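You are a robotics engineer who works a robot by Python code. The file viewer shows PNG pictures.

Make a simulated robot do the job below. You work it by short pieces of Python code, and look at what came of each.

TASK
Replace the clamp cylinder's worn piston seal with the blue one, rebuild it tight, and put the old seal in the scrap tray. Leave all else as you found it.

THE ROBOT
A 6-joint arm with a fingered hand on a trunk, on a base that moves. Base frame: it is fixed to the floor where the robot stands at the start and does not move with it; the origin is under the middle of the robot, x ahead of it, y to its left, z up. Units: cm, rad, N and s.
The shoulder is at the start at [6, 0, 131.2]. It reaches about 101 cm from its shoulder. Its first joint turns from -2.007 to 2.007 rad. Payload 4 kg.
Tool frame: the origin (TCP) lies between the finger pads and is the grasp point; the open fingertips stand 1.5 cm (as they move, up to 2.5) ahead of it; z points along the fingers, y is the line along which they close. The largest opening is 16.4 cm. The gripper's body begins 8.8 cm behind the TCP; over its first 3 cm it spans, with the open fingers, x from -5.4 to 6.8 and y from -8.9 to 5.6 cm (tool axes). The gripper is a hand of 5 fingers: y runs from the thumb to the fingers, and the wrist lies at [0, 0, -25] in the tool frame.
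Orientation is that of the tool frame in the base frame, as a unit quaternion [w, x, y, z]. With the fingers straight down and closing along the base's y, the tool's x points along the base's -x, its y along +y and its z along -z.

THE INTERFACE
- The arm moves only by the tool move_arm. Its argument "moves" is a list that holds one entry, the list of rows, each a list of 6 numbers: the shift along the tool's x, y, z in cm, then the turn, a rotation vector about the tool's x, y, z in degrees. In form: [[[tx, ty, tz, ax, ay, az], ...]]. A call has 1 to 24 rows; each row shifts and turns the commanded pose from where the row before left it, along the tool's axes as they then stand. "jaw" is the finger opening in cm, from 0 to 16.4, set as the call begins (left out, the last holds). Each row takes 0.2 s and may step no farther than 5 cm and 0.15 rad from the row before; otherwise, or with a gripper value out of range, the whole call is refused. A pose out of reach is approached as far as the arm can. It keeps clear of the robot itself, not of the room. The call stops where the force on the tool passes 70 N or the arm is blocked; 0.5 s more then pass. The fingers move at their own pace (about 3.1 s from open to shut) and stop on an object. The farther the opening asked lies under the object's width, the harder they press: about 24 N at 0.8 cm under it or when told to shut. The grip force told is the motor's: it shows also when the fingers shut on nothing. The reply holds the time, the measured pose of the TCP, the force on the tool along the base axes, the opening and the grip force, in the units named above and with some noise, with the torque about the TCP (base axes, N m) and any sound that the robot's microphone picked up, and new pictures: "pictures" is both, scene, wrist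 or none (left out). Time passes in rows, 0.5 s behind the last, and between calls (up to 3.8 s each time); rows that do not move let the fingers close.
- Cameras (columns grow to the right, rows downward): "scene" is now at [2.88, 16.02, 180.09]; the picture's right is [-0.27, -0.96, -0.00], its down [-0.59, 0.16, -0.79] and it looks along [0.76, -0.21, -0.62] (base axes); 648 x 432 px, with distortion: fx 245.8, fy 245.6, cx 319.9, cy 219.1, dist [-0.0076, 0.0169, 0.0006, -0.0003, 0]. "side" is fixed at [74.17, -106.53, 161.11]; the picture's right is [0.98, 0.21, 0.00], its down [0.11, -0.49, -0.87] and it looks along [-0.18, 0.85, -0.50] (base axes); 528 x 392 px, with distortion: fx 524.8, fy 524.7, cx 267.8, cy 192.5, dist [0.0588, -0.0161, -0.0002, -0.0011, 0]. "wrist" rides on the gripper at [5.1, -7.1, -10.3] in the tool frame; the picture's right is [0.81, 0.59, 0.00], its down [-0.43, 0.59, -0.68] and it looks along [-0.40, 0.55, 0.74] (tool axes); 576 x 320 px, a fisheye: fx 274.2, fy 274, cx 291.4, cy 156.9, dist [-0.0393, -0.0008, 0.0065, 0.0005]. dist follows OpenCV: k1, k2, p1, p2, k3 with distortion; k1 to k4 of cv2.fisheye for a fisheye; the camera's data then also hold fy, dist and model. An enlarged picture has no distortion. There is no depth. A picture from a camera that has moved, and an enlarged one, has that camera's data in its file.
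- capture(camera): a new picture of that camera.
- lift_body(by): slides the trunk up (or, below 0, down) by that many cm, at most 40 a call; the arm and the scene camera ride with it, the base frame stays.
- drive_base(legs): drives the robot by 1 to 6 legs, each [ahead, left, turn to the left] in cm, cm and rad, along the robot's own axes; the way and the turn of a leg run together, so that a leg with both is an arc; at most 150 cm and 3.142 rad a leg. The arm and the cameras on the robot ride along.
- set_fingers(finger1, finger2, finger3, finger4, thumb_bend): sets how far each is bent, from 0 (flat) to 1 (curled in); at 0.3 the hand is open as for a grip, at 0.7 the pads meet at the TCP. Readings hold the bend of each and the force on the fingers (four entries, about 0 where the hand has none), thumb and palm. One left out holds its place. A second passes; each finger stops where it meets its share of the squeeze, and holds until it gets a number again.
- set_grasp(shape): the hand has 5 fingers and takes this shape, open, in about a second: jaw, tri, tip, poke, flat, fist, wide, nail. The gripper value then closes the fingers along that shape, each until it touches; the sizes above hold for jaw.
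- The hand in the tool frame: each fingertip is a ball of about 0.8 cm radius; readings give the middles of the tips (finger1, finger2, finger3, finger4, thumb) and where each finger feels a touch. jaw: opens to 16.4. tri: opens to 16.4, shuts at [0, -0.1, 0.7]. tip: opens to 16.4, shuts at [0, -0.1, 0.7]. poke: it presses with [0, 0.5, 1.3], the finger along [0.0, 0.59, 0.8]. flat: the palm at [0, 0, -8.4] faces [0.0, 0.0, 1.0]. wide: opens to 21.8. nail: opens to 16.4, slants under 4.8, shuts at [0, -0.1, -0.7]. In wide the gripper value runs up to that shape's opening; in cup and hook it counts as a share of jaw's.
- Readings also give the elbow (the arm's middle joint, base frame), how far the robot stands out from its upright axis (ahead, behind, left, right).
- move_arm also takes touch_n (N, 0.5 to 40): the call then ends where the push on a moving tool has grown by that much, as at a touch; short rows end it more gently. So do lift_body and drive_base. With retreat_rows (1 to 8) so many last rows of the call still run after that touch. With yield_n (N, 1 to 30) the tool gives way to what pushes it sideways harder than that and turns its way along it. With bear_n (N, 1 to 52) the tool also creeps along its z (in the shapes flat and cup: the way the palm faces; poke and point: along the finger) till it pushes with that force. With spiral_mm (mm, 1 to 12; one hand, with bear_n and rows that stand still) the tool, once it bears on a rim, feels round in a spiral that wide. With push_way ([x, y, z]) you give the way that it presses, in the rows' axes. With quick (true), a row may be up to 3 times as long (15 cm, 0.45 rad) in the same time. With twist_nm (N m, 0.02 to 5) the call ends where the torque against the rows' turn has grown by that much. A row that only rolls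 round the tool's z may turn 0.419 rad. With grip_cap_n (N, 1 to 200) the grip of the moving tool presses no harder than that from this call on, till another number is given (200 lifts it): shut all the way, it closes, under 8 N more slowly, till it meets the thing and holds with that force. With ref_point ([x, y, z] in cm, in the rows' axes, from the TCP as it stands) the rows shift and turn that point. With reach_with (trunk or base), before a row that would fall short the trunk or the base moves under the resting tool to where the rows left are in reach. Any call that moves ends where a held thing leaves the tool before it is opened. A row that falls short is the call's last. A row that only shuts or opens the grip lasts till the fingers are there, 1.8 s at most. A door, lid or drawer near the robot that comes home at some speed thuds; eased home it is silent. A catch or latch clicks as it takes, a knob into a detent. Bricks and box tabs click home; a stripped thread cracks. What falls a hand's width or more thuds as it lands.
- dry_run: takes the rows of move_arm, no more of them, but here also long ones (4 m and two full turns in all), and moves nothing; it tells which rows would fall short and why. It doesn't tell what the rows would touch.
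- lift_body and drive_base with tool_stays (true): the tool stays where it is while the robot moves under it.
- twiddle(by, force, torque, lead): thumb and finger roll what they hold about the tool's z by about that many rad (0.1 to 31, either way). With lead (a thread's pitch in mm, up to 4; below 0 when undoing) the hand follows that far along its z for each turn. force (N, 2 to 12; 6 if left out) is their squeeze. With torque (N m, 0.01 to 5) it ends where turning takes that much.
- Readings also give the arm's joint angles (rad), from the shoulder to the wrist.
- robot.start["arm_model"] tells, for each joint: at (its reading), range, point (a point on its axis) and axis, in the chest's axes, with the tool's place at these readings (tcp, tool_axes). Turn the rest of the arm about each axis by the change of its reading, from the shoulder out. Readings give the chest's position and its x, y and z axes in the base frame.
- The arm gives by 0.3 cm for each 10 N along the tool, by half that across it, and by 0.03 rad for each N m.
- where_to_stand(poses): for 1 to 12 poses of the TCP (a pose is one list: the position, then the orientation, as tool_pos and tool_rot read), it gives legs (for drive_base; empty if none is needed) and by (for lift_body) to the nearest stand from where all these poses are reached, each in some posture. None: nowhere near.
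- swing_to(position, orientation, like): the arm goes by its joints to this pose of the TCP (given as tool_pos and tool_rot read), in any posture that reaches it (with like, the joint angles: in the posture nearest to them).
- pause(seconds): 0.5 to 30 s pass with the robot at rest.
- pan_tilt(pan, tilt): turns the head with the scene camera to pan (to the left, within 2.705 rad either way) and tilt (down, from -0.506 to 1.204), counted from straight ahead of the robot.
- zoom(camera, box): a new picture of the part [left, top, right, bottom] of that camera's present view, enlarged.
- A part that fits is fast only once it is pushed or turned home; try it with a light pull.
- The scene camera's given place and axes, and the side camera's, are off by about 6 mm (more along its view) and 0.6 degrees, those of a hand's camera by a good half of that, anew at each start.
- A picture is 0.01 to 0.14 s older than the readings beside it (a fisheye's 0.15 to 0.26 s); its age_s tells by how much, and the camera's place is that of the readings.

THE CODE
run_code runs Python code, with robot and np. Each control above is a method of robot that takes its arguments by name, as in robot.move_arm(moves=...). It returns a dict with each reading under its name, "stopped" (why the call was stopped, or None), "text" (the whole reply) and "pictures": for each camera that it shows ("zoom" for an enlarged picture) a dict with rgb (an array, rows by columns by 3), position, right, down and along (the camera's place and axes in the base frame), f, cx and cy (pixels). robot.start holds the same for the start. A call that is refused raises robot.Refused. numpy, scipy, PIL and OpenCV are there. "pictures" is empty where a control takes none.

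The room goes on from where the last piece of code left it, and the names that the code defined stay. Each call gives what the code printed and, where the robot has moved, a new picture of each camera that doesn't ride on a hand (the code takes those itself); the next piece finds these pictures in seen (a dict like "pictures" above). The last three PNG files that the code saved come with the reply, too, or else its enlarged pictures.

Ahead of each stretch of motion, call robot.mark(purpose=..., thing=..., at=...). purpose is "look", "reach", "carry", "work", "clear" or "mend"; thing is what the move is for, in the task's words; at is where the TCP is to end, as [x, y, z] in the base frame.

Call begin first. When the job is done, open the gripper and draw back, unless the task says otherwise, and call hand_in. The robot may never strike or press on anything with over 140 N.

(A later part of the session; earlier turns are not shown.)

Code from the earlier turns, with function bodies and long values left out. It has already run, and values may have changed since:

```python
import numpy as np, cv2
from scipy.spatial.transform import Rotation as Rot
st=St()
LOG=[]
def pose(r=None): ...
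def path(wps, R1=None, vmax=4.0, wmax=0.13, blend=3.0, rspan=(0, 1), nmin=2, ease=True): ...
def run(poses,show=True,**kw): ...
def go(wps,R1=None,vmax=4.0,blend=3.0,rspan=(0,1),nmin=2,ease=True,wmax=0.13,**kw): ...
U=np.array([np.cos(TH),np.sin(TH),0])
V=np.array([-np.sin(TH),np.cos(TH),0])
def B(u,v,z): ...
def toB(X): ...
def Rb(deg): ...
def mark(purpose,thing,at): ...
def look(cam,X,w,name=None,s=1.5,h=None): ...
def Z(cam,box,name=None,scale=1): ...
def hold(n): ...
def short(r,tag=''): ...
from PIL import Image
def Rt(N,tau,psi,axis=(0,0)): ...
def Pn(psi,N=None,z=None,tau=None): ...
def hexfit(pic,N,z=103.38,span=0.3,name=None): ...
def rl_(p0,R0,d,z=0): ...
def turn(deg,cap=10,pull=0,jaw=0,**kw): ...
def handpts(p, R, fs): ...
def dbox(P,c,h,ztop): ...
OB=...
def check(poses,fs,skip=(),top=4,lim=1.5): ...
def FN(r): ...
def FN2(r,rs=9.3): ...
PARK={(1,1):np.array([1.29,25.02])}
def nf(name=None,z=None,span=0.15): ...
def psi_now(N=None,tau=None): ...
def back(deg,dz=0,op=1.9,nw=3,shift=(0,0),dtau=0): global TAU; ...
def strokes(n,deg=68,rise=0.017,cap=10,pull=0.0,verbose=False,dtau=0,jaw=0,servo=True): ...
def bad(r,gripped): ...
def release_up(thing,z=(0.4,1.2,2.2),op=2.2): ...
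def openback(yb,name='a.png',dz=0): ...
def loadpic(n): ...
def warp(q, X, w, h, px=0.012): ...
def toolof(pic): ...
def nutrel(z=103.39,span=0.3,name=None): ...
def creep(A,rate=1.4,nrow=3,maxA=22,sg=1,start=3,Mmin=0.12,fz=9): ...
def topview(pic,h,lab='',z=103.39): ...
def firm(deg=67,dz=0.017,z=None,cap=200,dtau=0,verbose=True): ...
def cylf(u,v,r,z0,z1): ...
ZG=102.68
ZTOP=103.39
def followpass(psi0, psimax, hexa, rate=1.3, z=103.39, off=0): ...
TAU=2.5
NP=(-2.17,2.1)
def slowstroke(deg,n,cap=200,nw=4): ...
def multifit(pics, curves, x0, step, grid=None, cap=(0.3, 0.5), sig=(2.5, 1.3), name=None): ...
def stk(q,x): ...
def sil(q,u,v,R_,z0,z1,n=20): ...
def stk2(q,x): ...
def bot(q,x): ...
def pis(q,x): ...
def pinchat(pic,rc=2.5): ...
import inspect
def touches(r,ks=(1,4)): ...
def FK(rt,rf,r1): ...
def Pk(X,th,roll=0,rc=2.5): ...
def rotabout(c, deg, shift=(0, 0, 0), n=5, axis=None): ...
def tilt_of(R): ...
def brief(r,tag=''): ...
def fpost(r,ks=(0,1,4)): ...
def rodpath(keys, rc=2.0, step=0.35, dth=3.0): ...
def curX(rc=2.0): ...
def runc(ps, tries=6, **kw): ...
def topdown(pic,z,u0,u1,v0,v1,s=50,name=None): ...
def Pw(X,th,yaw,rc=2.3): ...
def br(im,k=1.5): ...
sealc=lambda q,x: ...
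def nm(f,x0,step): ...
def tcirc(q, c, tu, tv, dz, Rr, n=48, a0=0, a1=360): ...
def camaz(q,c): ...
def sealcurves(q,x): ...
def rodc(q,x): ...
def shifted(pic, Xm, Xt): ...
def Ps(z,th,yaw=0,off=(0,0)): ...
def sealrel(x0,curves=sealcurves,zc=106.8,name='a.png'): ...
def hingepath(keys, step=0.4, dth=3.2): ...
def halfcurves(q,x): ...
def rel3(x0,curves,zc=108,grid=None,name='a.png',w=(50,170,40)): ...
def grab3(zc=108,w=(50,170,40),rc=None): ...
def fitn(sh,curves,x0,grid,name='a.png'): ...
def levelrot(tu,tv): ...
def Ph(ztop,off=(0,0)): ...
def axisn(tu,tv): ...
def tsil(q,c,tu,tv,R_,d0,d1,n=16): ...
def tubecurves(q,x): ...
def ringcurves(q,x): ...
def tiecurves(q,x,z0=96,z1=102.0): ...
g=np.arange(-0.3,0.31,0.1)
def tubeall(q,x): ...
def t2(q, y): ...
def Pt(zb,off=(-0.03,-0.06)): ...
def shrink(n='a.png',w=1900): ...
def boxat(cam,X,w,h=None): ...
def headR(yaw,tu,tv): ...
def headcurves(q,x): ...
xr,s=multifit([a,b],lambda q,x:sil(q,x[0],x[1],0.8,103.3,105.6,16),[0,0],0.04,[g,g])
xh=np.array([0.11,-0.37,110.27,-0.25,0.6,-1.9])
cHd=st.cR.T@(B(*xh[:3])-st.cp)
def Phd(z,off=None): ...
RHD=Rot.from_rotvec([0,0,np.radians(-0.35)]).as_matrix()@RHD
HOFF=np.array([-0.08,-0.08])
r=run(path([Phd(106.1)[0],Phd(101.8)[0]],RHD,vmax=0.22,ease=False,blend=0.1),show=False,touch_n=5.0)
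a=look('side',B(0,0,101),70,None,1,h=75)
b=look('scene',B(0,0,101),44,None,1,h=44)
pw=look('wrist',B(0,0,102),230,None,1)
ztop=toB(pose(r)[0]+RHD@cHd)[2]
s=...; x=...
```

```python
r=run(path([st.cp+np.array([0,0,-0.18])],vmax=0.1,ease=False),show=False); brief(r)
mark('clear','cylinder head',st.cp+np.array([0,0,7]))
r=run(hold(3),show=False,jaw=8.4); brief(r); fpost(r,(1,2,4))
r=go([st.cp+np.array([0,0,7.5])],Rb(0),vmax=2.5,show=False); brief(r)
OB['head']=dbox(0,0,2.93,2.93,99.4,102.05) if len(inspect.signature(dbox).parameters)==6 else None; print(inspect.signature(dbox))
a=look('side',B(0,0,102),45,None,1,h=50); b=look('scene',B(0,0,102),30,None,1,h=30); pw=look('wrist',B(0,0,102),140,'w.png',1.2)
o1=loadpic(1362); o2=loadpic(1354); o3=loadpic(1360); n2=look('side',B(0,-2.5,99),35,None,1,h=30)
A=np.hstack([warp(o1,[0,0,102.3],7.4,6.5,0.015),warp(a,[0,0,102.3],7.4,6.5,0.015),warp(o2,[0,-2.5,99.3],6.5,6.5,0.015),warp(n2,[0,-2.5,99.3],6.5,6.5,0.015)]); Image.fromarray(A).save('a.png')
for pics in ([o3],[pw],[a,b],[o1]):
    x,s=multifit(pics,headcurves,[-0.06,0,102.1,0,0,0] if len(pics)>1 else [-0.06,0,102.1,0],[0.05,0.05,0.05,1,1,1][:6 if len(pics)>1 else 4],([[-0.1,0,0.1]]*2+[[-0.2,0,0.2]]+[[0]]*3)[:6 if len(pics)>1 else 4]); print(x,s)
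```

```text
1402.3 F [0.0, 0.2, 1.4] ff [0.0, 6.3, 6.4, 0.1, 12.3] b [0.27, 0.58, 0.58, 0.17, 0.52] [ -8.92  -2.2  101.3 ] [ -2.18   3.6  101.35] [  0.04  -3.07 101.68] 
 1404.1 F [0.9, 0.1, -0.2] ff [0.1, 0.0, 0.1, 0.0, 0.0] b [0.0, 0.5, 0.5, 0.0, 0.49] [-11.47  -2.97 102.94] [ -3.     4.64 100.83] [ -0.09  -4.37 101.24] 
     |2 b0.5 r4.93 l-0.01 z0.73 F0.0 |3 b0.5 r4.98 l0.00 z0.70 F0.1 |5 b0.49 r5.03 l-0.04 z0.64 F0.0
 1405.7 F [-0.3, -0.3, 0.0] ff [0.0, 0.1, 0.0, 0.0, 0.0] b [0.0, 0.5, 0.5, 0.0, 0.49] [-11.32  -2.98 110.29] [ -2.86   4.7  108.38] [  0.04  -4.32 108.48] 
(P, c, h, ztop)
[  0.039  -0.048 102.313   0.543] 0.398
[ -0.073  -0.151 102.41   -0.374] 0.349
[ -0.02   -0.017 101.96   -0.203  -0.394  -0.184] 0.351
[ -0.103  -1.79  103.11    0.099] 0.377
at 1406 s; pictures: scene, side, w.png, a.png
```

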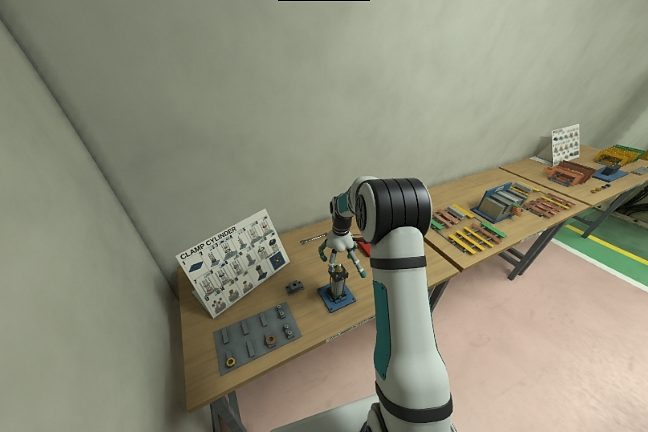

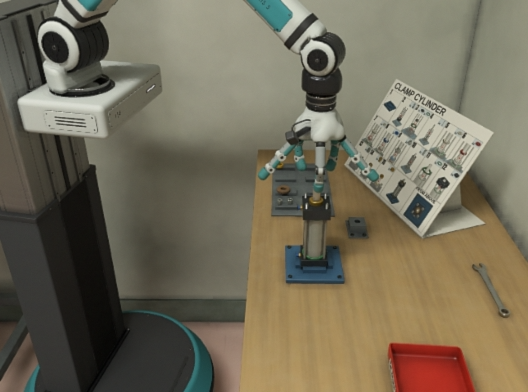

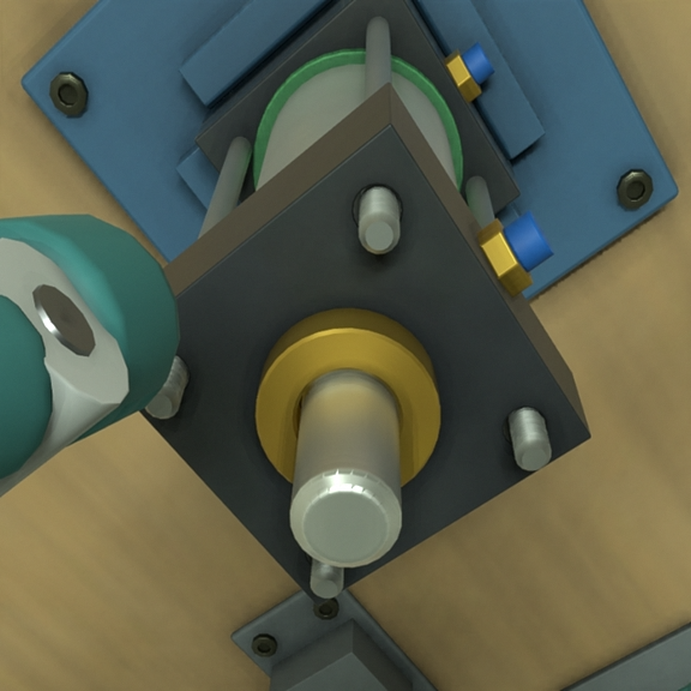

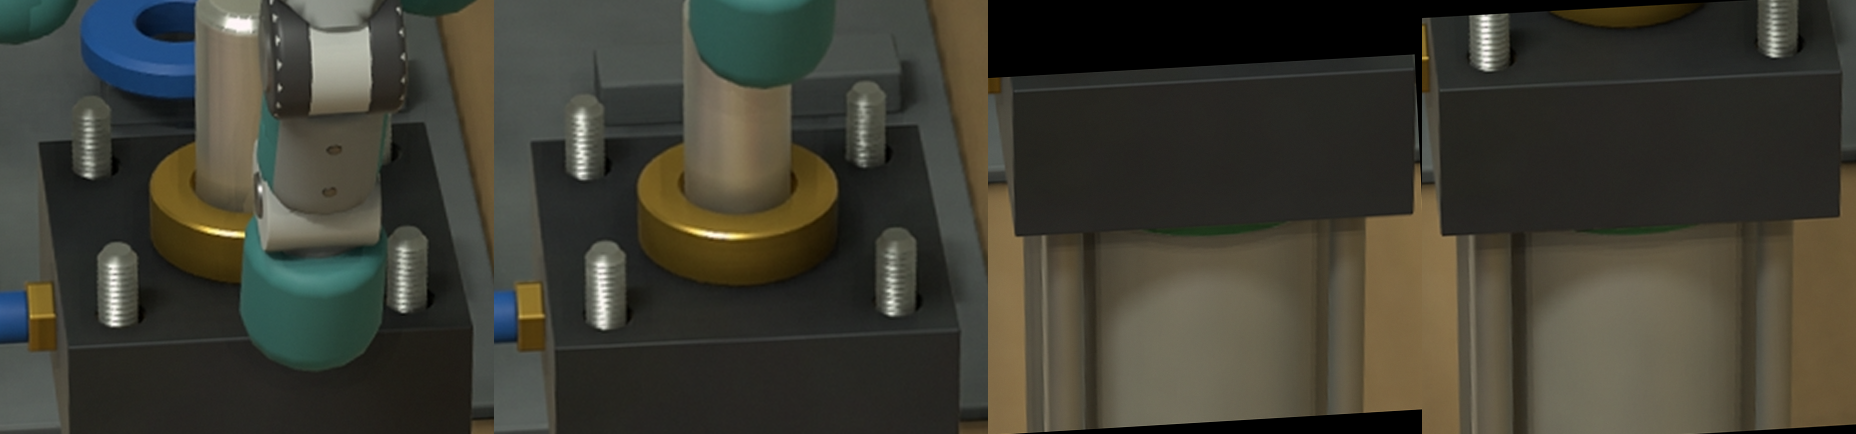

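```python
if OB.get('head') is None: OB['head']=lambda P:dbox(P,(0,0),(2.93,2.93),102.0)
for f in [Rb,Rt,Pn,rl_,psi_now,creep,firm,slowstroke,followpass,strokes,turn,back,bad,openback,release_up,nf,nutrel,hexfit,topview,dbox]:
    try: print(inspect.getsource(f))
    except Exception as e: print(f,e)
print(NP,ZG,TAU,ZTOP,PARK)
```

```text
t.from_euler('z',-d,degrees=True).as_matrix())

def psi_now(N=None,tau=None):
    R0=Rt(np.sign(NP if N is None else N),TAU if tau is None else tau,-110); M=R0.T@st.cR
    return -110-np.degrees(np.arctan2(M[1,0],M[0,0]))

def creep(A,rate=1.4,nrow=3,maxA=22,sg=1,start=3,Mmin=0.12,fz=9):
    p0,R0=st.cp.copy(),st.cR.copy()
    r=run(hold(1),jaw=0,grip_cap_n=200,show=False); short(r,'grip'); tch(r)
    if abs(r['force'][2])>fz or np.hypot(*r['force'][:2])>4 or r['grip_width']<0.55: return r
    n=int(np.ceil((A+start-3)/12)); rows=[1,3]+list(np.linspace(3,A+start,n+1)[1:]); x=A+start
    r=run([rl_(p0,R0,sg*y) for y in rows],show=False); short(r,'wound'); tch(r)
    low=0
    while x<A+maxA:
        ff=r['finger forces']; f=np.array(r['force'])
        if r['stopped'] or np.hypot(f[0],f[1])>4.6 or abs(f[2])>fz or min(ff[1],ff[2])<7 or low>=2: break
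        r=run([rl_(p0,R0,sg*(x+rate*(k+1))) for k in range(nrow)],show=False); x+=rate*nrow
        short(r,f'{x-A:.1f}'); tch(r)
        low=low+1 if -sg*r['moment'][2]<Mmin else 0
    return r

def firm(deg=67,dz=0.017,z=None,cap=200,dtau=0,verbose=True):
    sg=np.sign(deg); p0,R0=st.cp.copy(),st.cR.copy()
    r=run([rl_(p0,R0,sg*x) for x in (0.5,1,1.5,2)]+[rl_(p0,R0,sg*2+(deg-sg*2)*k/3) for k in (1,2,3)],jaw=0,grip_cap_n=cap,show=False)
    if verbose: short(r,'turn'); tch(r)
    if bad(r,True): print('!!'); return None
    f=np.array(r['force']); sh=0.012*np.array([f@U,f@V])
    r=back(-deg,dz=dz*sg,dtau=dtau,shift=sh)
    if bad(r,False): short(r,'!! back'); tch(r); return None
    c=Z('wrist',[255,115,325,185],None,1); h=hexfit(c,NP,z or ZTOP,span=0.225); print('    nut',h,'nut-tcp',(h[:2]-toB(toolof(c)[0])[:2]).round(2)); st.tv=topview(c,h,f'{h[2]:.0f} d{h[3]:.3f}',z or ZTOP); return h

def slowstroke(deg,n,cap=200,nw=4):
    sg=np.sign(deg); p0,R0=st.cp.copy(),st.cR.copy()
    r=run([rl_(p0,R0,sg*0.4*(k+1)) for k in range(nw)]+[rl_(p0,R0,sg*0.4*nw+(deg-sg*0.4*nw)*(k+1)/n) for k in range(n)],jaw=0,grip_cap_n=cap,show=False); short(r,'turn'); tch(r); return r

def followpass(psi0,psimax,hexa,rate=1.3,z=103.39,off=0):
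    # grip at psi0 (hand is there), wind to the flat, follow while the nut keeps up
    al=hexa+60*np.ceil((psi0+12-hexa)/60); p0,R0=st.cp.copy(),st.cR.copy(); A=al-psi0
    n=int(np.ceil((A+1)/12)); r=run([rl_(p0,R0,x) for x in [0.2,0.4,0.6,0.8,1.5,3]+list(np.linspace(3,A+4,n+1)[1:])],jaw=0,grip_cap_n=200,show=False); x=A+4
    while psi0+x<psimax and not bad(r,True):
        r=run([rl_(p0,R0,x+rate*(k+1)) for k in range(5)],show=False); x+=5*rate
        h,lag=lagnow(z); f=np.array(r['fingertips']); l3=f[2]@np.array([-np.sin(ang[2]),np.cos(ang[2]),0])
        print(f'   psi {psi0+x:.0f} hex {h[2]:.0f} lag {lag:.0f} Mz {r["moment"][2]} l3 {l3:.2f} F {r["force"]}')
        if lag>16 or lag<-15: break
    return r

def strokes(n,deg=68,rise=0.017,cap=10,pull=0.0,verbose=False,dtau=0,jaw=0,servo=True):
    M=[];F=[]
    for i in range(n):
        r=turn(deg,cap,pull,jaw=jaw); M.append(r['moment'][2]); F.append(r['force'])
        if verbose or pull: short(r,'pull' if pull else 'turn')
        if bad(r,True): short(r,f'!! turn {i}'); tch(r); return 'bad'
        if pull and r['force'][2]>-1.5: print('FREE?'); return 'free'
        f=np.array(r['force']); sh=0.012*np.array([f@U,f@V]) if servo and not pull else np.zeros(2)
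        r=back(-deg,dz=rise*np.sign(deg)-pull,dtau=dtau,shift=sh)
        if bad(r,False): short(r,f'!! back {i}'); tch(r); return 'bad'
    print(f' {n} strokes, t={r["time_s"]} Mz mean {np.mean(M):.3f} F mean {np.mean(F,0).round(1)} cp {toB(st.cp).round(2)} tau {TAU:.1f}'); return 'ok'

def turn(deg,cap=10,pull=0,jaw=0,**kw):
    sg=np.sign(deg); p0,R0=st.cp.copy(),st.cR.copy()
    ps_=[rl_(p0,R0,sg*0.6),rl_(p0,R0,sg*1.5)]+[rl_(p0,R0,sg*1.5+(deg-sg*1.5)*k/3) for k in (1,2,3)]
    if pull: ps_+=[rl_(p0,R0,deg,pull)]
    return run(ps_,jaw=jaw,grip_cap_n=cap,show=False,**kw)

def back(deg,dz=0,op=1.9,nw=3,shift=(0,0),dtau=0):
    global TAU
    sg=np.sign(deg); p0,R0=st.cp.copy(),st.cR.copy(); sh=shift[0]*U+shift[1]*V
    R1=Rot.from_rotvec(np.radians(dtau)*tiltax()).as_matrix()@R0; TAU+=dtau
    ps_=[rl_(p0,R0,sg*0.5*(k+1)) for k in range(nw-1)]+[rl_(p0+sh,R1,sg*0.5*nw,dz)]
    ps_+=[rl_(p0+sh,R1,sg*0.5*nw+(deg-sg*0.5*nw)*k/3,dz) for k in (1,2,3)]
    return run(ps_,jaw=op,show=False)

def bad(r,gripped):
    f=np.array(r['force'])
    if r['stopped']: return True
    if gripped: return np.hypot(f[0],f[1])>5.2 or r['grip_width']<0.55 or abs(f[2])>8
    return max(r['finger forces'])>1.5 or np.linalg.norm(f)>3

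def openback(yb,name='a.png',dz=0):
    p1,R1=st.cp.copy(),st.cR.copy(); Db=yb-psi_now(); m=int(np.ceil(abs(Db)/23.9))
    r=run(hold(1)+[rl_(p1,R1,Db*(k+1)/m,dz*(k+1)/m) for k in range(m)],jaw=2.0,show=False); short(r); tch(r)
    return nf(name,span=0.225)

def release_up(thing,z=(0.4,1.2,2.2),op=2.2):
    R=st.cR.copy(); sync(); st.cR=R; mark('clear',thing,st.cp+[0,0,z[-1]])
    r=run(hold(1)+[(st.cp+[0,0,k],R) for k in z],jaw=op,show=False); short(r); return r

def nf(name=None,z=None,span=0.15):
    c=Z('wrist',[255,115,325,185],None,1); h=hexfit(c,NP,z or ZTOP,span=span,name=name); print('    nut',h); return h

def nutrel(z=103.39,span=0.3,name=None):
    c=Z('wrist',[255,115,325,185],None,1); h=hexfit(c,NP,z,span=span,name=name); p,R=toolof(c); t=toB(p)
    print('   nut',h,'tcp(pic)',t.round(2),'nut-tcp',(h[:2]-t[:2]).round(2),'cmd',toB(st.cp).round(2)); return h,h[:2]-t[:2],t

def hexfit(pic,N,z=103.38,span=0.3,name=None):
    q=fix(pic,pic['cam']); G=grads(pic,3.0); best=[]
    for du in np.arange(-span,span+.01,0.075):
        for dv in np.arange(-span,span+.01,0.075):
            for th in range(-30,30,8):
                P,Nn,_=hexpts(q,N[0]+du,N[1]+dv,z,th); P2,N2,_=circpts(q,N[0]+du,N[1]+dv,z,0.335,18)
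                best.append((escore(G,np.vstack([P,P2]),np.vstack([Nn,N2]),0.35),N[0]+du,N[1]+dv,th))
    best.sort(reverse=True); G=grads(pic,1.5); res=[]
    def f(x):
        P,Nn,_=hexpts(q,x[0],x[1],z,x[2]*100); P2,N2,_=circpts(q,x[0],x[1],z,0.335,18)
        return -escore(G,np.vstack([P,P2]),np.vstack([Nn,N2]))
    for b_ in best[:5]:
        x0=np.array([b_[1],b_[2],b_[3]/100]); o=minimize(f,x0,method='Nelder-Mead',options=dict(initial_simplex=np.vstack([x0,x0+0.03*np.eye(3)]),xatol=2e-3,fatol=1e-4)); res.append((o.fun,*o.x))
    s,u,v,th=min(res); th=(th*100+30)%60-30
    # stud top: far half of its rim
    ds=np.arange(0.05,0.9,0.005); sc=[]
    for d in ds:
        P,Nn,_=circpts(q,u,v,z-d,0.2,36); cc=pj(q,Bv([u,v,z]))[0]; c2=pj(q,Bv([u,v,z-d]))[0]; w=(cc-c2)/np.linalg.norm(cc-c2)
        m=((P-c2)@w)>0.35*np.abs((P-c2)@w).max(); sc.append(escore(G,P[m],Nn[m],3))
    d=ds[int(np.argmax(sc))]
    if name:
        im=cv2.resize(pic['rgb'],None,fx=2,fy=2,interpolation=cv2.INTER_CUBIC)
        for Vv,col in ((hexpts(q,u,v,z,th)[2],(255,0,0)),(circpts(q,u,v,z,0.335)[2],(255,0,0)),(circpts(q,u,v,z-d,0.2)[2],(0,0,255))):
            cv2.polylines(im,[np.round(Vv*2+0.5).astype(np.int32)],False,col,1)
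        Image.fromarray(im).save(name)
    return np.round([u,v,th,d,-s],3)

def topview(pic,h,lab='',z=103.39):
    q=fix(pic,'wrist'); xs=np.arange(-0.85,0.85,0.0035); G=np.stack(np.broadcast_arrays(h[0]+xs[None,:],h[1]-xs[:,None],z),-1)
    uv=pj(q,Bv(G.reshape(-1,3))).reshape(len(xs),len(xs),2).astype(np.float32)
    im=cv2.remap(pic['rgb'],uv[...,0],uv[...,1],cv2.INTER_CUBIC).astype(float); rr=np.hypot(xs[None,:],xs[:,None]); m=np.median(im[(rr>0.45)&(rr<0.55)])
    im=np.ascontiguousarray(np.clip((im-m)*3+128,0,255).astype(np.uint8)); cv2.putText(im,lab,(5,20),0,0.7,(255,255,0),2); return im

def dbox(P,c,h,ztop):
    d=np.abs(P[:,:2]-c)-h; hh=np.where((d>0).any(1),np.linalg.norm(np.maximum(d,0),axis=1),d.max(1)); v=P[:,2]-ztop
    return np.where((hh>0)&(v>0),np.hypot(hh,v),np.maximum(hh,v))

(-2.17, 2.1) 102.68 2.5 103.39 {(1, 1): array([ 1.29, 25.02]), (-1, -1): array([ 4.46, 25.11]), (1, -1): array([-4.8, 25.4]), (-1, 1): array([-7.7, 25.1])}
at 1406 s; pictures: none, as the robot has not moved
```

```python
for i,r in enumerate(LOG):
    t=r['text']
    if 'roll' in t or 'twiddl' in t or 'stroke' in t:
        print(i,r['time_s'],round(r['time_s']-LOG[i-1]['time_s'],1),toB(np.array(r['tool_pos'])).round(2),r['grip_width'],[l for l in t.split('\n') if ('roll' in l or 'stroke' in l or 'stopp' in l)])
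print()
for i in range(596,656):
    r=LOG[i]; p,R=pose(r); yaw=np.degrees(np.arctan2(R[:,1]@V,R[:,1]@U))-90
    print(i,r['time_s'],toB(p).round(2),round(yaw),round(tilt_of(R),1),r['force'],r['moment'][2],r['grip_width'],r['finger forces'][:5],(r['stopped'] or '')[:50])
```

```text
23 51.4 13.6 [ -1.84   2.   103.95] 0.55 ['fingers rolled: -0.995', 'strokes: 2']
24 86.6 35.2 [ -1.99   2.09 105.57] 0.0 ['fingers rolled: -1.745', 'strokes: 3', 'stopped: the grip shut on nothing']
417 714.3 6.9 [ -2.15   2.12 102.62] 1.7 ['fingers rolled: -0.803', 'strokes: 1']

596 993.9 [ -2.19   2.08 102.55] 0 13.1 [-2.4, 0.0, 0.1] -0.05 0.86 [0.1, 12.0, 14.1, 0.1, 21.3] 
597 995.2 [ -2.23   2.05 102.53] 7 13.0 [-2.4, -0.2, 2.7] -0.1 0.86 [0.0, 9.8, 16.7, 0.0, 22.7] 
598 996.7 [ -2.12   1.99 102.51] 7 13.0 [0.6, 0.1, 0.1] 0.01 2.13 [0.1, 0.0, 0.2, 0.0, 0.0] 
599 998.7 [ -2.11   2.12 102.89] -40 2.1 [-0.1, -0.1, 0.4] 0.01 2.08 [0.0, 0.0, 0.0, 0.0, 0.1] 
600 1001.0 [ -2.09   2.11 103.03] -10 2.0 [0.1, 1.1, 0.2] -0.1 0.76 [0.0, 14.4, 12.9, 0.0, 20.2] 
601 1002.5 [ -2.05   2.13 103.05] -4 1.9 [1.1, 1.0, 2.0] -0.09 0.76 [0.0, 15.3, 14.1, 0.1, 21.2] 
602 1003.7 [ -2.05   2.16 103.07] 2 1.8 [0.5, 0.4, 2.8] -0.11 0.77 [0.0, 15.5, 14.1, 0.0, 22.1] 
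603 1005.0 [ -2.05   2.16 103.08] 9 2.0 [1.6, 1.8, 1.9] -0.09 0.77 [0.1, 16.3, 14.0, 0.0, 21.3] 
604 1006.5 [ -2.14   2.2  103.05] 16 1.9 [1.0, 2.4, 2.0] -0.07 0.77 [0.1, 14.6, 13.8, 0.0, 21.1] 
605 1010.4 [ -2.14   2.05 103.01] -65 2.1 [0.2, -0.1, 0.9] 0.01 1.98 [0.0, 0.1, 1.4, 0.1, 0.1] 
606 1013.2 [ -2.14   2.09 103.02] 11 1.8 [1.9, 0.2, 3.3] -0.08 0.89 [0.0, 16.3, 11.8, 0.1, 21.8] 
607 1016.0 [ -2.11   2.02 103.01] -65 1.8 [-0.1, 1.8, 0.3] 0.02 2.04 [0.1, 0.0, 1.6, 0.0, 0.0] 
608 1018.4 [ -2.17   2.08 103.01] 8 1.9 [-0.8, 2.2, 0.3] -0.01 0.89 [0.0, 13.8, 12.0, 0.0, 18.6] 
609 1020.0 [ -2.13   2.08 103.  ] -62 2.2 [0.7, -0.2, -0.4] 0.01 1.88 [0.1, 0.0, 0.1, 0.0, 0.0] 
610 1022.0 [ -2.1    2.12 102.98] 8 2.1 [0.3, 1.9, 0.8] 0.02 0.87 [0.0, 13.5, 11.9, 0.1, 19.8] 
611 1023.7 [ -2.16   2.07 102.99] -62 2.2 [-0.1, -0.7, 0.0] 0.01 1.92 [0.1, 0.0, 0.0, 0.1, 0.0] 
612 1025.7 [ -2.15   2.14 102.99] 8 2.2 [0.7, 0.6, 0.9] -0.01 0.85 [0.0, 11.7, 11.4, 0.0, 18.3] 
613 1027.4 [ -2.18   2.11 103.02] -62 2.0 [0.2, 0.2, 0.8] -0.03 1.93 [0.0, 0.0, 0.0, 0.0, 0.1] 
614 1029.3 [ -2.13   2.12 103.04] 9 2.2 [-0.5, 0.7, 2.3] -0.03 0.92 [0.0, 12.0, 13.3, 0.1, 19.2] 
615 1031.2 [ -2.01   2.03 103.07] -62 1.8 [-0.1, 0.8, 0.3] 0.03 1.95 [0.0, 0.0, 0.0, 0.0, 0.0] 
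616 1033.3 [ -2.22   2.12 103.19] 9 2.0 [0.5, -0.5, 2.6] 0.0 0.84 [0.0, 11.3, 14.3, 0.0, 20.7] 
617 1035.0 [ -2.24   2.08 103.2 ] -62 1.8 [0.2, -0.7, -0.5] 0.01 1.88 [0.1, 0.1, 0.0, 0.0, 0.0] 
618 1036.9 [ -2.24   2.11 103.24] 8 2.2 [0.4, 0.5, 1.9] -0.01 0.95 [0.1, 6.5, 7.8, 0.0, 10.8] 
619 1038.6 [ -2.22   2.07 103.21] -61 2.3 [-0.4, -0.1, 0.3] -0.02 1.81 [0.1, 0.0, 0.0, 0.1, 0.1] 
620 1040.5 [ -2.07   2.15 103.24] 9 2.0 [-0.5, 0.2, 1.7] -0.03 0.91 [0.0, 8.0, 6.6, 0.1, 10.2] 
621 1042.2 [ -2.01   2.06 103.17] -62 2.1 [0.1, 0.8, 0.1] -0.01 1.93 [0.1, 0.0, 0.0, 0.0, 0.0] 
622 1044.0 [ -2.06   2.19 103.18] 9 2.1 [1.1, 1.2, 3.0] 0.0 0.8 [0.0, 9.0, 6.8, 0.1, 10.2] 
623 1045.7 [ -2.11   1.92 103.12] -62 1.8 [0.0, 0.8, -0.5] -0.02 1.82 [0.0, 0.0, 0.1, 0.1, 0.1] 
624 1047.6 [ -2.1    1.95 103.15] 9 2.2 [0.3, 0.5, 0.8] 0.02 0.81 [0.0, 7.5, 7.1, 0.0, 10.6] 
625 1049.4 [ -1.91   2.21 103.16] -62 2.1 [0.4, 0.4, 0.0] -0.01 1.93 [0.0, 0.0, 0.0, 0.0, 0.1] 
626 1051.3 [ -1.93   2.2  103.17] 9 2.0 [-1.3, 1.0, 0.9] 0.0 0.98 [0.0, 7.3, 7.6, 0.0, 9.4] 
627 1053.0 [ -2.11   2.09 103.26] -62 2.2 [-1.5, 0.3, 0.5] 0.0 1.89 [0.1, 0.0, 0.0, 0.1, 0.0] 
628 1055.0 [ -2.09   2.14 103.3 ] 9 2.0 [0.4, 0.3, 3.5] -0.01 0.95 [0.0, 6.3, 8.4, 0.0, 11.4] 
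629 1056.7 [ -2.14   2.07 103.22] -62 2.2 [-0.6, 0.5, 0.5] -0.05 1.93 [0.0, 0.0, 0.0, 0.0, 0.0] 
630 1058.6 [ -2.1    2.17 103.24] 9 2.1 [-0.1, 0.5, 2.5] -0.01 0.91 [0.0, 7.7, 6.5, 0.0, 9.7] 
631 1060.3 [ -2.12   2.17 103.14] -61 2.0 [0.2, 0.6, -0.7] 0.01 1.93 [0.0, 0.1, 0.1, 0.1, 0.0] 
632 1062.2 [ -2.12   2.06 103.34] 9 2.2 [-1.7, 0.3, 2.8] 0.0 0.91 [0.1, 6.7, 8.1, 0.1, 11.3] 
633 1063.9 [ -2.08   2.07 103.35] -61 2.3 [-0.3, -0.5, 0.1] -0.03 1.91 [0.0, 0.1, 0.0, 0.0, 0.0] 
634 1065.8 [ -2.11   2.1  103.37] 9 2.0 [-1.2, -1.0, 2.5] 0.0 0.81 [0.1, 7.5, 7.9, 0.0, 12.2] 
635 1067.5 [ -2.09   2.06 103.35] -62 1.8 [-0.6, -0.3, 0.2] 0.0 1.89 [0.1, 0.0, 0.0, 0.0, 0.1] 
636 1069.4 [ -2.14   2.1  103.32] 9 2.3 [0.1, 0.3, 4.0] 0.0 0.85 [0.0, 6.9, 7.9, 0.0, 12.2] 
637 1071.1 [ -2.17   2.08 103.27] -61 2.3 [0.4, 0.5, 0.3] 0.0 1.95 [0.0, 0.0, 0.0, 0.1, 0.0] 
638 1073.0 [ -2.11   2.13 103.31] 9 2.1 [0.3, 1.4, 3.3] -0.01 0.92 [0.0, 7.7, 6.8, 0.0, 10.9] 
639 1074.7 [ -2.1    2.13 103.3 ] -61 2.0 [0.2, -0.4, -0.3] -0.01 1.99 [0.1, 0.0, 0.0, 0.0, 0.0] 
640 1076.6 [ -2.12   2.11 103.35] 9 2.1 [0.3, 0.1, 3.0] -0.02 1.07 [0.0, 6.7, 6.5, 0.0, 10.3] 
641 1078.3 [ -2.09   2.1  103.34] -62 1.8 [0.1, -0.6, 0.4] 0.02 1.91 [0.0, 0.0, 0.1, 0.0, 0.0] 
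642 1080.5 [ -2.15   2.11 103.33] 9 2.3 [-0.2, 0.4, 2.2] 0.0 0.92 [0.1, 7.1, 7.5, 0.0, 11.0] 
643 1082.2 [ -2.13   2.09 103.34] -62 1.8 [0.6, 0.4, 1.0] 0.0 1.98 [0.0, 0.0, 0.1, 0.0, 0.0] 
644 1084.1 [ -2.09   2.16 103.45] 9 2.0 [-2.2, 0.6, 3.6] -0.04 0.89 [0.0, 9.8, 6.3, 0.1, 10.5] 
645 1085.8 [ -2.11   2.12 103.42] -61 2.2 [-1.0, -0.4, -0.6] 0.02 1.86 [0.1, 0.1, 0.0, 0.1, 0.0] 
646 1087.8 [ -2.09   2.18 103.47] 9 2.0 [0.7, -2.0, 1.9] 0.04 0.92 [0.0, 6.0, 6.8, 0.0, 12.3] 
647 1089.5 [ -2.11   2.12 103.45] -61 2.3 [0.5, 0.5, -0.1] 0.0 1.98 [0.1, 0.0, 0.1, 0.0, 0.1] 
648 1091.6 [ -2.09   2.18 103.71] 9 2.1 [0.2, 0.3, 0.2] 0.01 0.95 [0.0, 5.6, 7.0, 0.0, 9.7] 
649 1093.0 [ -2.1    2.15 105.33] 9 2.1 [-0.8, 0.0, -1.1] 0.01 0.95 [0.0, 5.5, 7.1, 0.1, 9.7] 
650 1096.1 [-8.17 25.02 88.42] -5 0.3 [0.2, -0.2, 0.1] 0.01 0.95 [0.0, 5.1, 7.7, 0.0, 9.6] 
651 1097.6 [-7.83 25.06 87.23] -5 0.4 [-0.2, -0.5, 0.1] -0.02 0.98 [0.1, 5.3, 8.0, 0.0, 10.0] stopped in row 5: the force on the tool changed by
652 1099.7 [-7.83 24.98 89.57] -5 0.4 [0.7, 0.4, 0.8] 0.02 1.98 [0.0, 0.0, 0.0, 0.0, 0.0] 
653 1103.2 [  0.3    0.36 104.8 ] 3 0.3 [0.1, 0.8, 0.5] -0.02 8.68 [0.0, 0.0, 0.0, 0.0, 0.1] 
654 1104.4 [  0.26   0.44 101.55] 0 0.3 [-0.5, 0.6, 0.6] 0.0 8.68 [0.1, 0.0, 0.1, 0.0, 0.0] 
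655 1106.5 [  0.26   0.44 101.55] 0 0.3 [-0.3, -1.6, -0.3] 0.03 6.24 [0.1, 5.9, 6.0, 0.0, 12.8]
at 1406 s; pictures: none, as the robot has not moved
```

```python
for i in (600,603,612,640,646,648,649,650,651):
    print(i,toB(pose(LOG[i])[0]).round(2)); touches(LOG[i],(1,2,4))
for n in (1335,1339,1340,1344,1346,1350): pass
ims=[np.array(Image.fromarray(loadpic(n)['rgb']).resize((470,400))) for n in (1339,1340,1344,1346)]; Image.fromarray(np.hstack(ims)).save('a.png')
```

```text
600 [ -2.09   2.11 103.03]
     |2: F14.4 tip[ -2.41   3.48 103.71] c[ -2.34   2.72 103.1 ] |3: F12.9 tip[ -1.07   2.73 103.72] c[ -1.74   2.57 103.16] |5: F20.2 tip[ -2.35   1.03 103.88] c[ -2.24   1.46 103.21]
603 [ -2.05   2.16 103.08]
     |2: F16.3 tip[ -2.95   3.23 103.77] c[ -2.58   2.72 103.17] |3: F14.0 tip[ -1.56   3.31 103.81] c[ -1.78   2.79 103.26] |5: F21.3 tip[ -1.86   0.97 103.81] c[ -2.13   1.46 103.37]
612 [ -2.15   2.14 102.99]
     |2: F11.7 tip[ -2.96   3.03 103.7 ] c[ -2.74   2.57 103.27] |3: F11.4 tip[ -1.57   3.29 103.72] c[ -1.58   2.79 103.17] |5: F18.3 tip[ -2.01   0.98 103.9 ] c[ -2.08   1.49 103.26]
640 [ -2.12   2.11 103.35]
     |2: F6.7 tip[ -2.98   3.07 104.1 ] c[ -2.6    2.68 103.56] |3: F6.5 tip[ -1.47   3.23 104.12] c[ -1.93   2.73 103.51] |5: F10.3 tip[ -1.97   1.06 104.22] c[ -2.24   1.48 103.59]
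646 [ -2.09   2.18 103.47]
     |2: F6.0 tip[ -3.06   3.08 104.18] c[ -2.62   2.52 103.69] |3: F6.8 tip[ -1.61   3.23 104.32] c[ -1.68   2.67 103.77] |5: F12.3 tip[ -1.86   0.93 104.36] c[ -1.97   1.47 103.64]
648 [ -2.09   2.18 103.71]
     |2: F5.6 tip[ -2.96   3.05 104.52] c[ -2.57   2.73 104.17] |3: F7.0 tip[ -1.63   3.44 104.55] c[ -1.68   2.9  104.22] |5: F9.7 tip[ -1.89   0.96 104.57] c[ -1.82   1.52 104.29]
649 [ -2.1    2.15 105.33]
     |2: F5.5 tip[ -2.97   3.02 106.14] c[ -2.53   2.71 105.83] |3: F7.1 tip[ -1.65   3.41 106.17] c[ -1.78   2.87 105.74] |5: F9.7 tip[ -1.91   0.94 106.19] c[ -1.93   1.46 105.82]
650 [-8.17 25.02 88.42]
     |2: F5.1 tip[-8.79 26.04 89.28] c[-8.47 25.59 88.99] |3: F7.7 tip[-7.31 26.08 89.16] c[-7.64 25.54 88.91] |5: F9.6 tip[-8.25 23.77 89.23] c[-8.12 24.3  88.75]
651 [-7.83 25.06 87.23]
     |2: F5.3 tip[-8.45 26.09 88.09] c[-8.09 25.66 87.79] |3: F8.0 tip[-6.97 26.13 87.97] c[-7.17 25.5  87.71] |5: F10.0 tip[-7.91 23.81 88.04] c[-7.74 24.31 87.71]
at 1406 s; pictures: a.png
```

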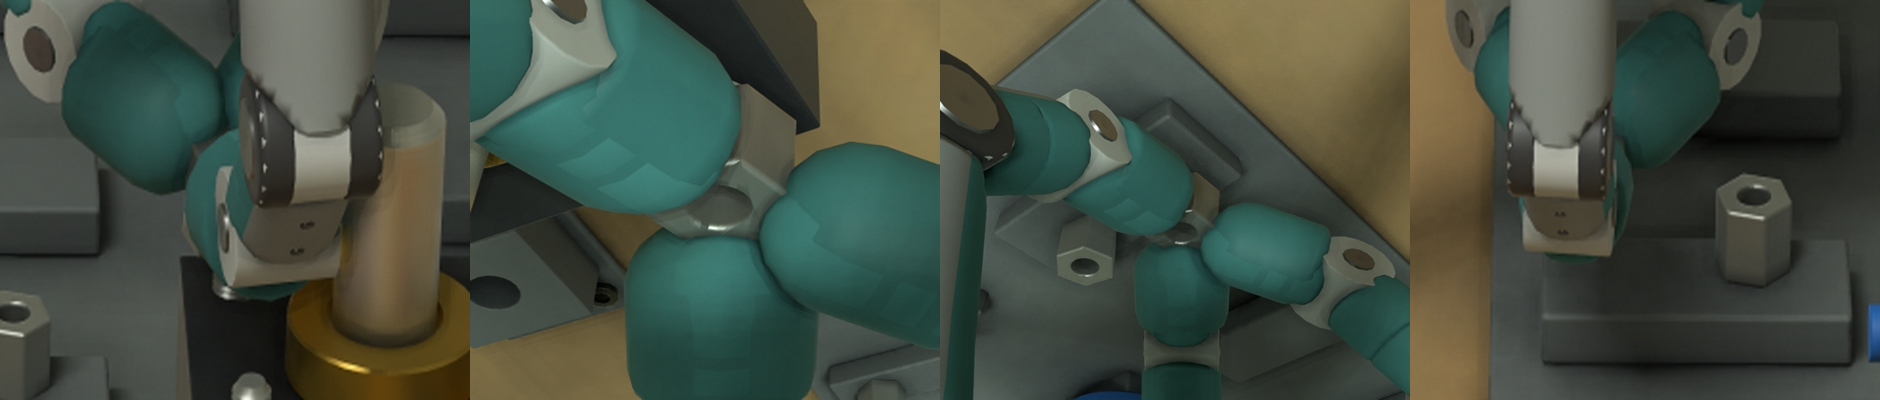

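```python
OB['bush']=cylf(0,0,1.56,102,102.9)
def parkname(k): return {(1,1):'park1',(-1,-1):'park2',(1,-1):'park3',(-1,1):'park4'}[k]
for k in PARK: print(k,[n for n in ('park1','park2','park3','park4') if OB[n](np.array([[*PARK[k],87.0]]))[0]<0])
def psiscan(k,zs=87.05):
    N=PARK[k]; out=[]
    for psi in range(-200,61,10):
        P,rad,lab=handpts(B(N[0],N[1],zs),Rb(psi),FN2(1.3)); P2,rad2,_=handpts(B(N[0],N[1],zs),Rb(psi),FN(1.9))
        d=min(min((f(P)-rad).min(),(f(P2)-rad2).min()) for n,f in OB.items() if n not in (parkname(k),'mat','bench') and not (n.startswith('rib') and f(np.array([[*N,86.0]]))[0]<0))
        out.append(f'{psi}:{d:.1f}')
    print(' '.join(out))
psiscan((1,1))
N=PARK[(1,1)]; PT=B(N[0],N[1],89.6); mark('reach','nut',B(N[0],N[1],87.05))
ps=path([B(0.3,8,109),PT+np.array([0,0,8]),PT],Rb(18),vmax=3.2,blend=[4,5]); assert check(ps[:5],FN(4.0),top=4)>0.4 and check(ps,FN(1.9),top=4)>0.4
r=run(ps,show=False,jaw=2.2); brief(r); print(r['grip_width'])
c=look('wrist',B(N[0],N[1],87.5),60,None,1); h=hexfit(c,N,87.72,span=0.3,name='a.png'); print(h,toB(toolof(c)[0]),toB(st.cp))
```

```text
(1, 1) ['park1']
(-1, -1) ['park2']
(1, -1) ['park3']
(-1, 1) ['park4']
-200:-1.0 -190:0.3 -180:0.8 -170:-0.7 -160:-1.1 -150:-0.2 -140:-0.6 -130:-0.6 -120:-0.6 -110:-0.6 -100:-0.2 -90:0.2 -80:-0.7 -70:-0.7 -60:-1.2 -50:-0.6 -40:-0.6 -30:-0.3 -20:-1.2 -10:-0.7 0:0.8 10:1.2 20:1.5 30:1.2 40:0.8 50:0.6 60:0.1
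  clear: > 1.5
  clear: > 1.5
 1408.9 F [-0.3, -0.5, -0.5] ff [0.0, 0.0, 0.1, 0.1, 0.1] b [0.0, 0.71, 0.71, 0.0, 0.59] [-8.58 18.14 90.86] [-0.45 26.36 90.44] [ 1.62 23.33 90.41] 
2.21
[ 1.034 25.02  20.743  0.805  0.384] [ 1.074 25.143 89.651] [ 1.29 25.02 89.6 ]
at 1409 s; pictures: scene, side, a.png
```

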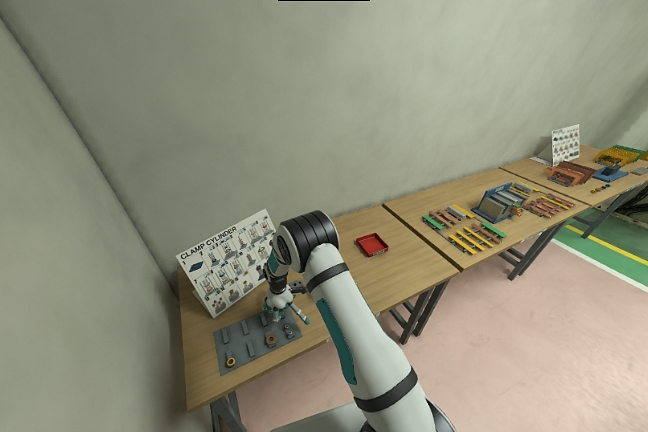

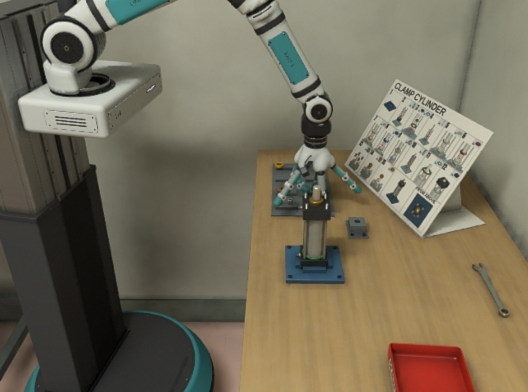

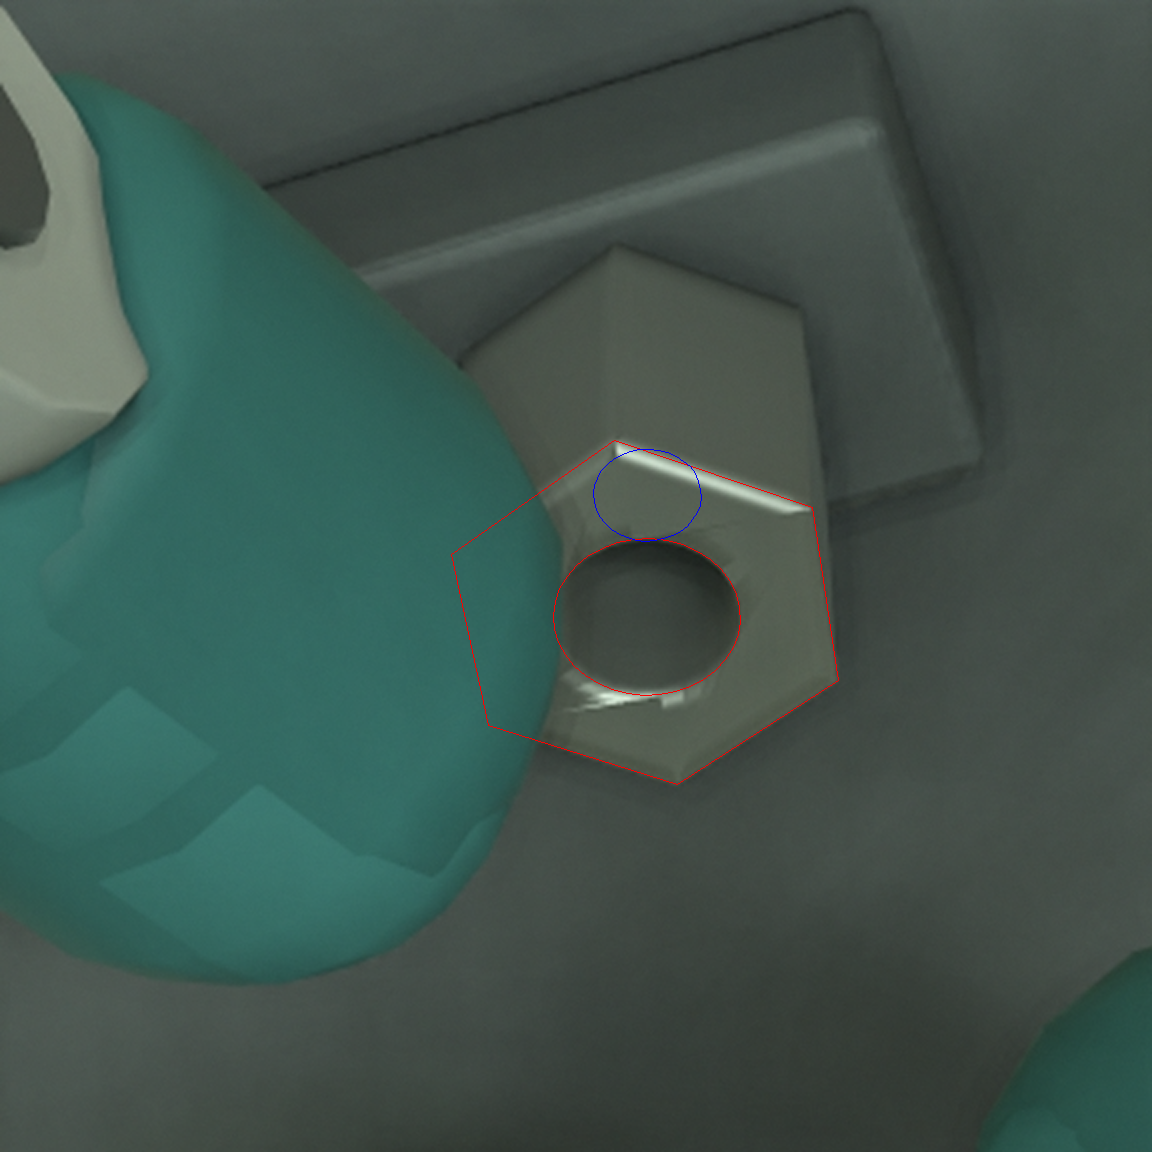

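```python
def picknut(h,c,psi,ztop=87.72,depth=0.62):
    t=toB(toolof(c)[0]); d=np.array([h[0]-t[0],h[1]-t[1],ztop-depth-t[2]]); tg=st.cp+d[0]*U+d[1]*V+np.array([0,0,d[2]])
    r=run(path([tg+np.array([0,0,1.2]),tg],Rb(psi),vmax=0.9,blend=0.4,rspan=(0,0.5),wmax=0.2),show=False); short(r,'down')
    if bad(r,False): print('!!'); return r
    r=run(hold(2),jaw=0,grip_cap_n=10,show=False); short(r,'grip'); touches(r,(1,2,4)); return r
r=picknut(h,c,h[2])
c2=Z('wrist',[245,100,335,190],'a.png',1.2)
```

```text
down t=1410.4 B=[ 1.12 24.99 87.17] F=[-0.3, 0.9, -0.5] Mz=-0.05 w=2.21 g=0.0 ff=[0.0, 0.0, 0.0] 
grip t=1411.7 B=[ 1.11 24.98 87.18] F=[-0.1, -0.1, -0.1] Mz=0.0 w=1.04 g=9.8 ff=[4.4, 4.7, 7.2] 
     |2: F4.4 tip[-0.03 25.64 87.97] c[ 0.5  25.4  87.77] |3: F4.7 tip[ 1.39 26.12 87.95] c[ 1.15 25.58 87.81] |5: F7.2 tip[ 1.53 23.81 88.04] c[ 1.22 24.35 87.78]
at 1412 s; pictures: scene, side, a.png
```

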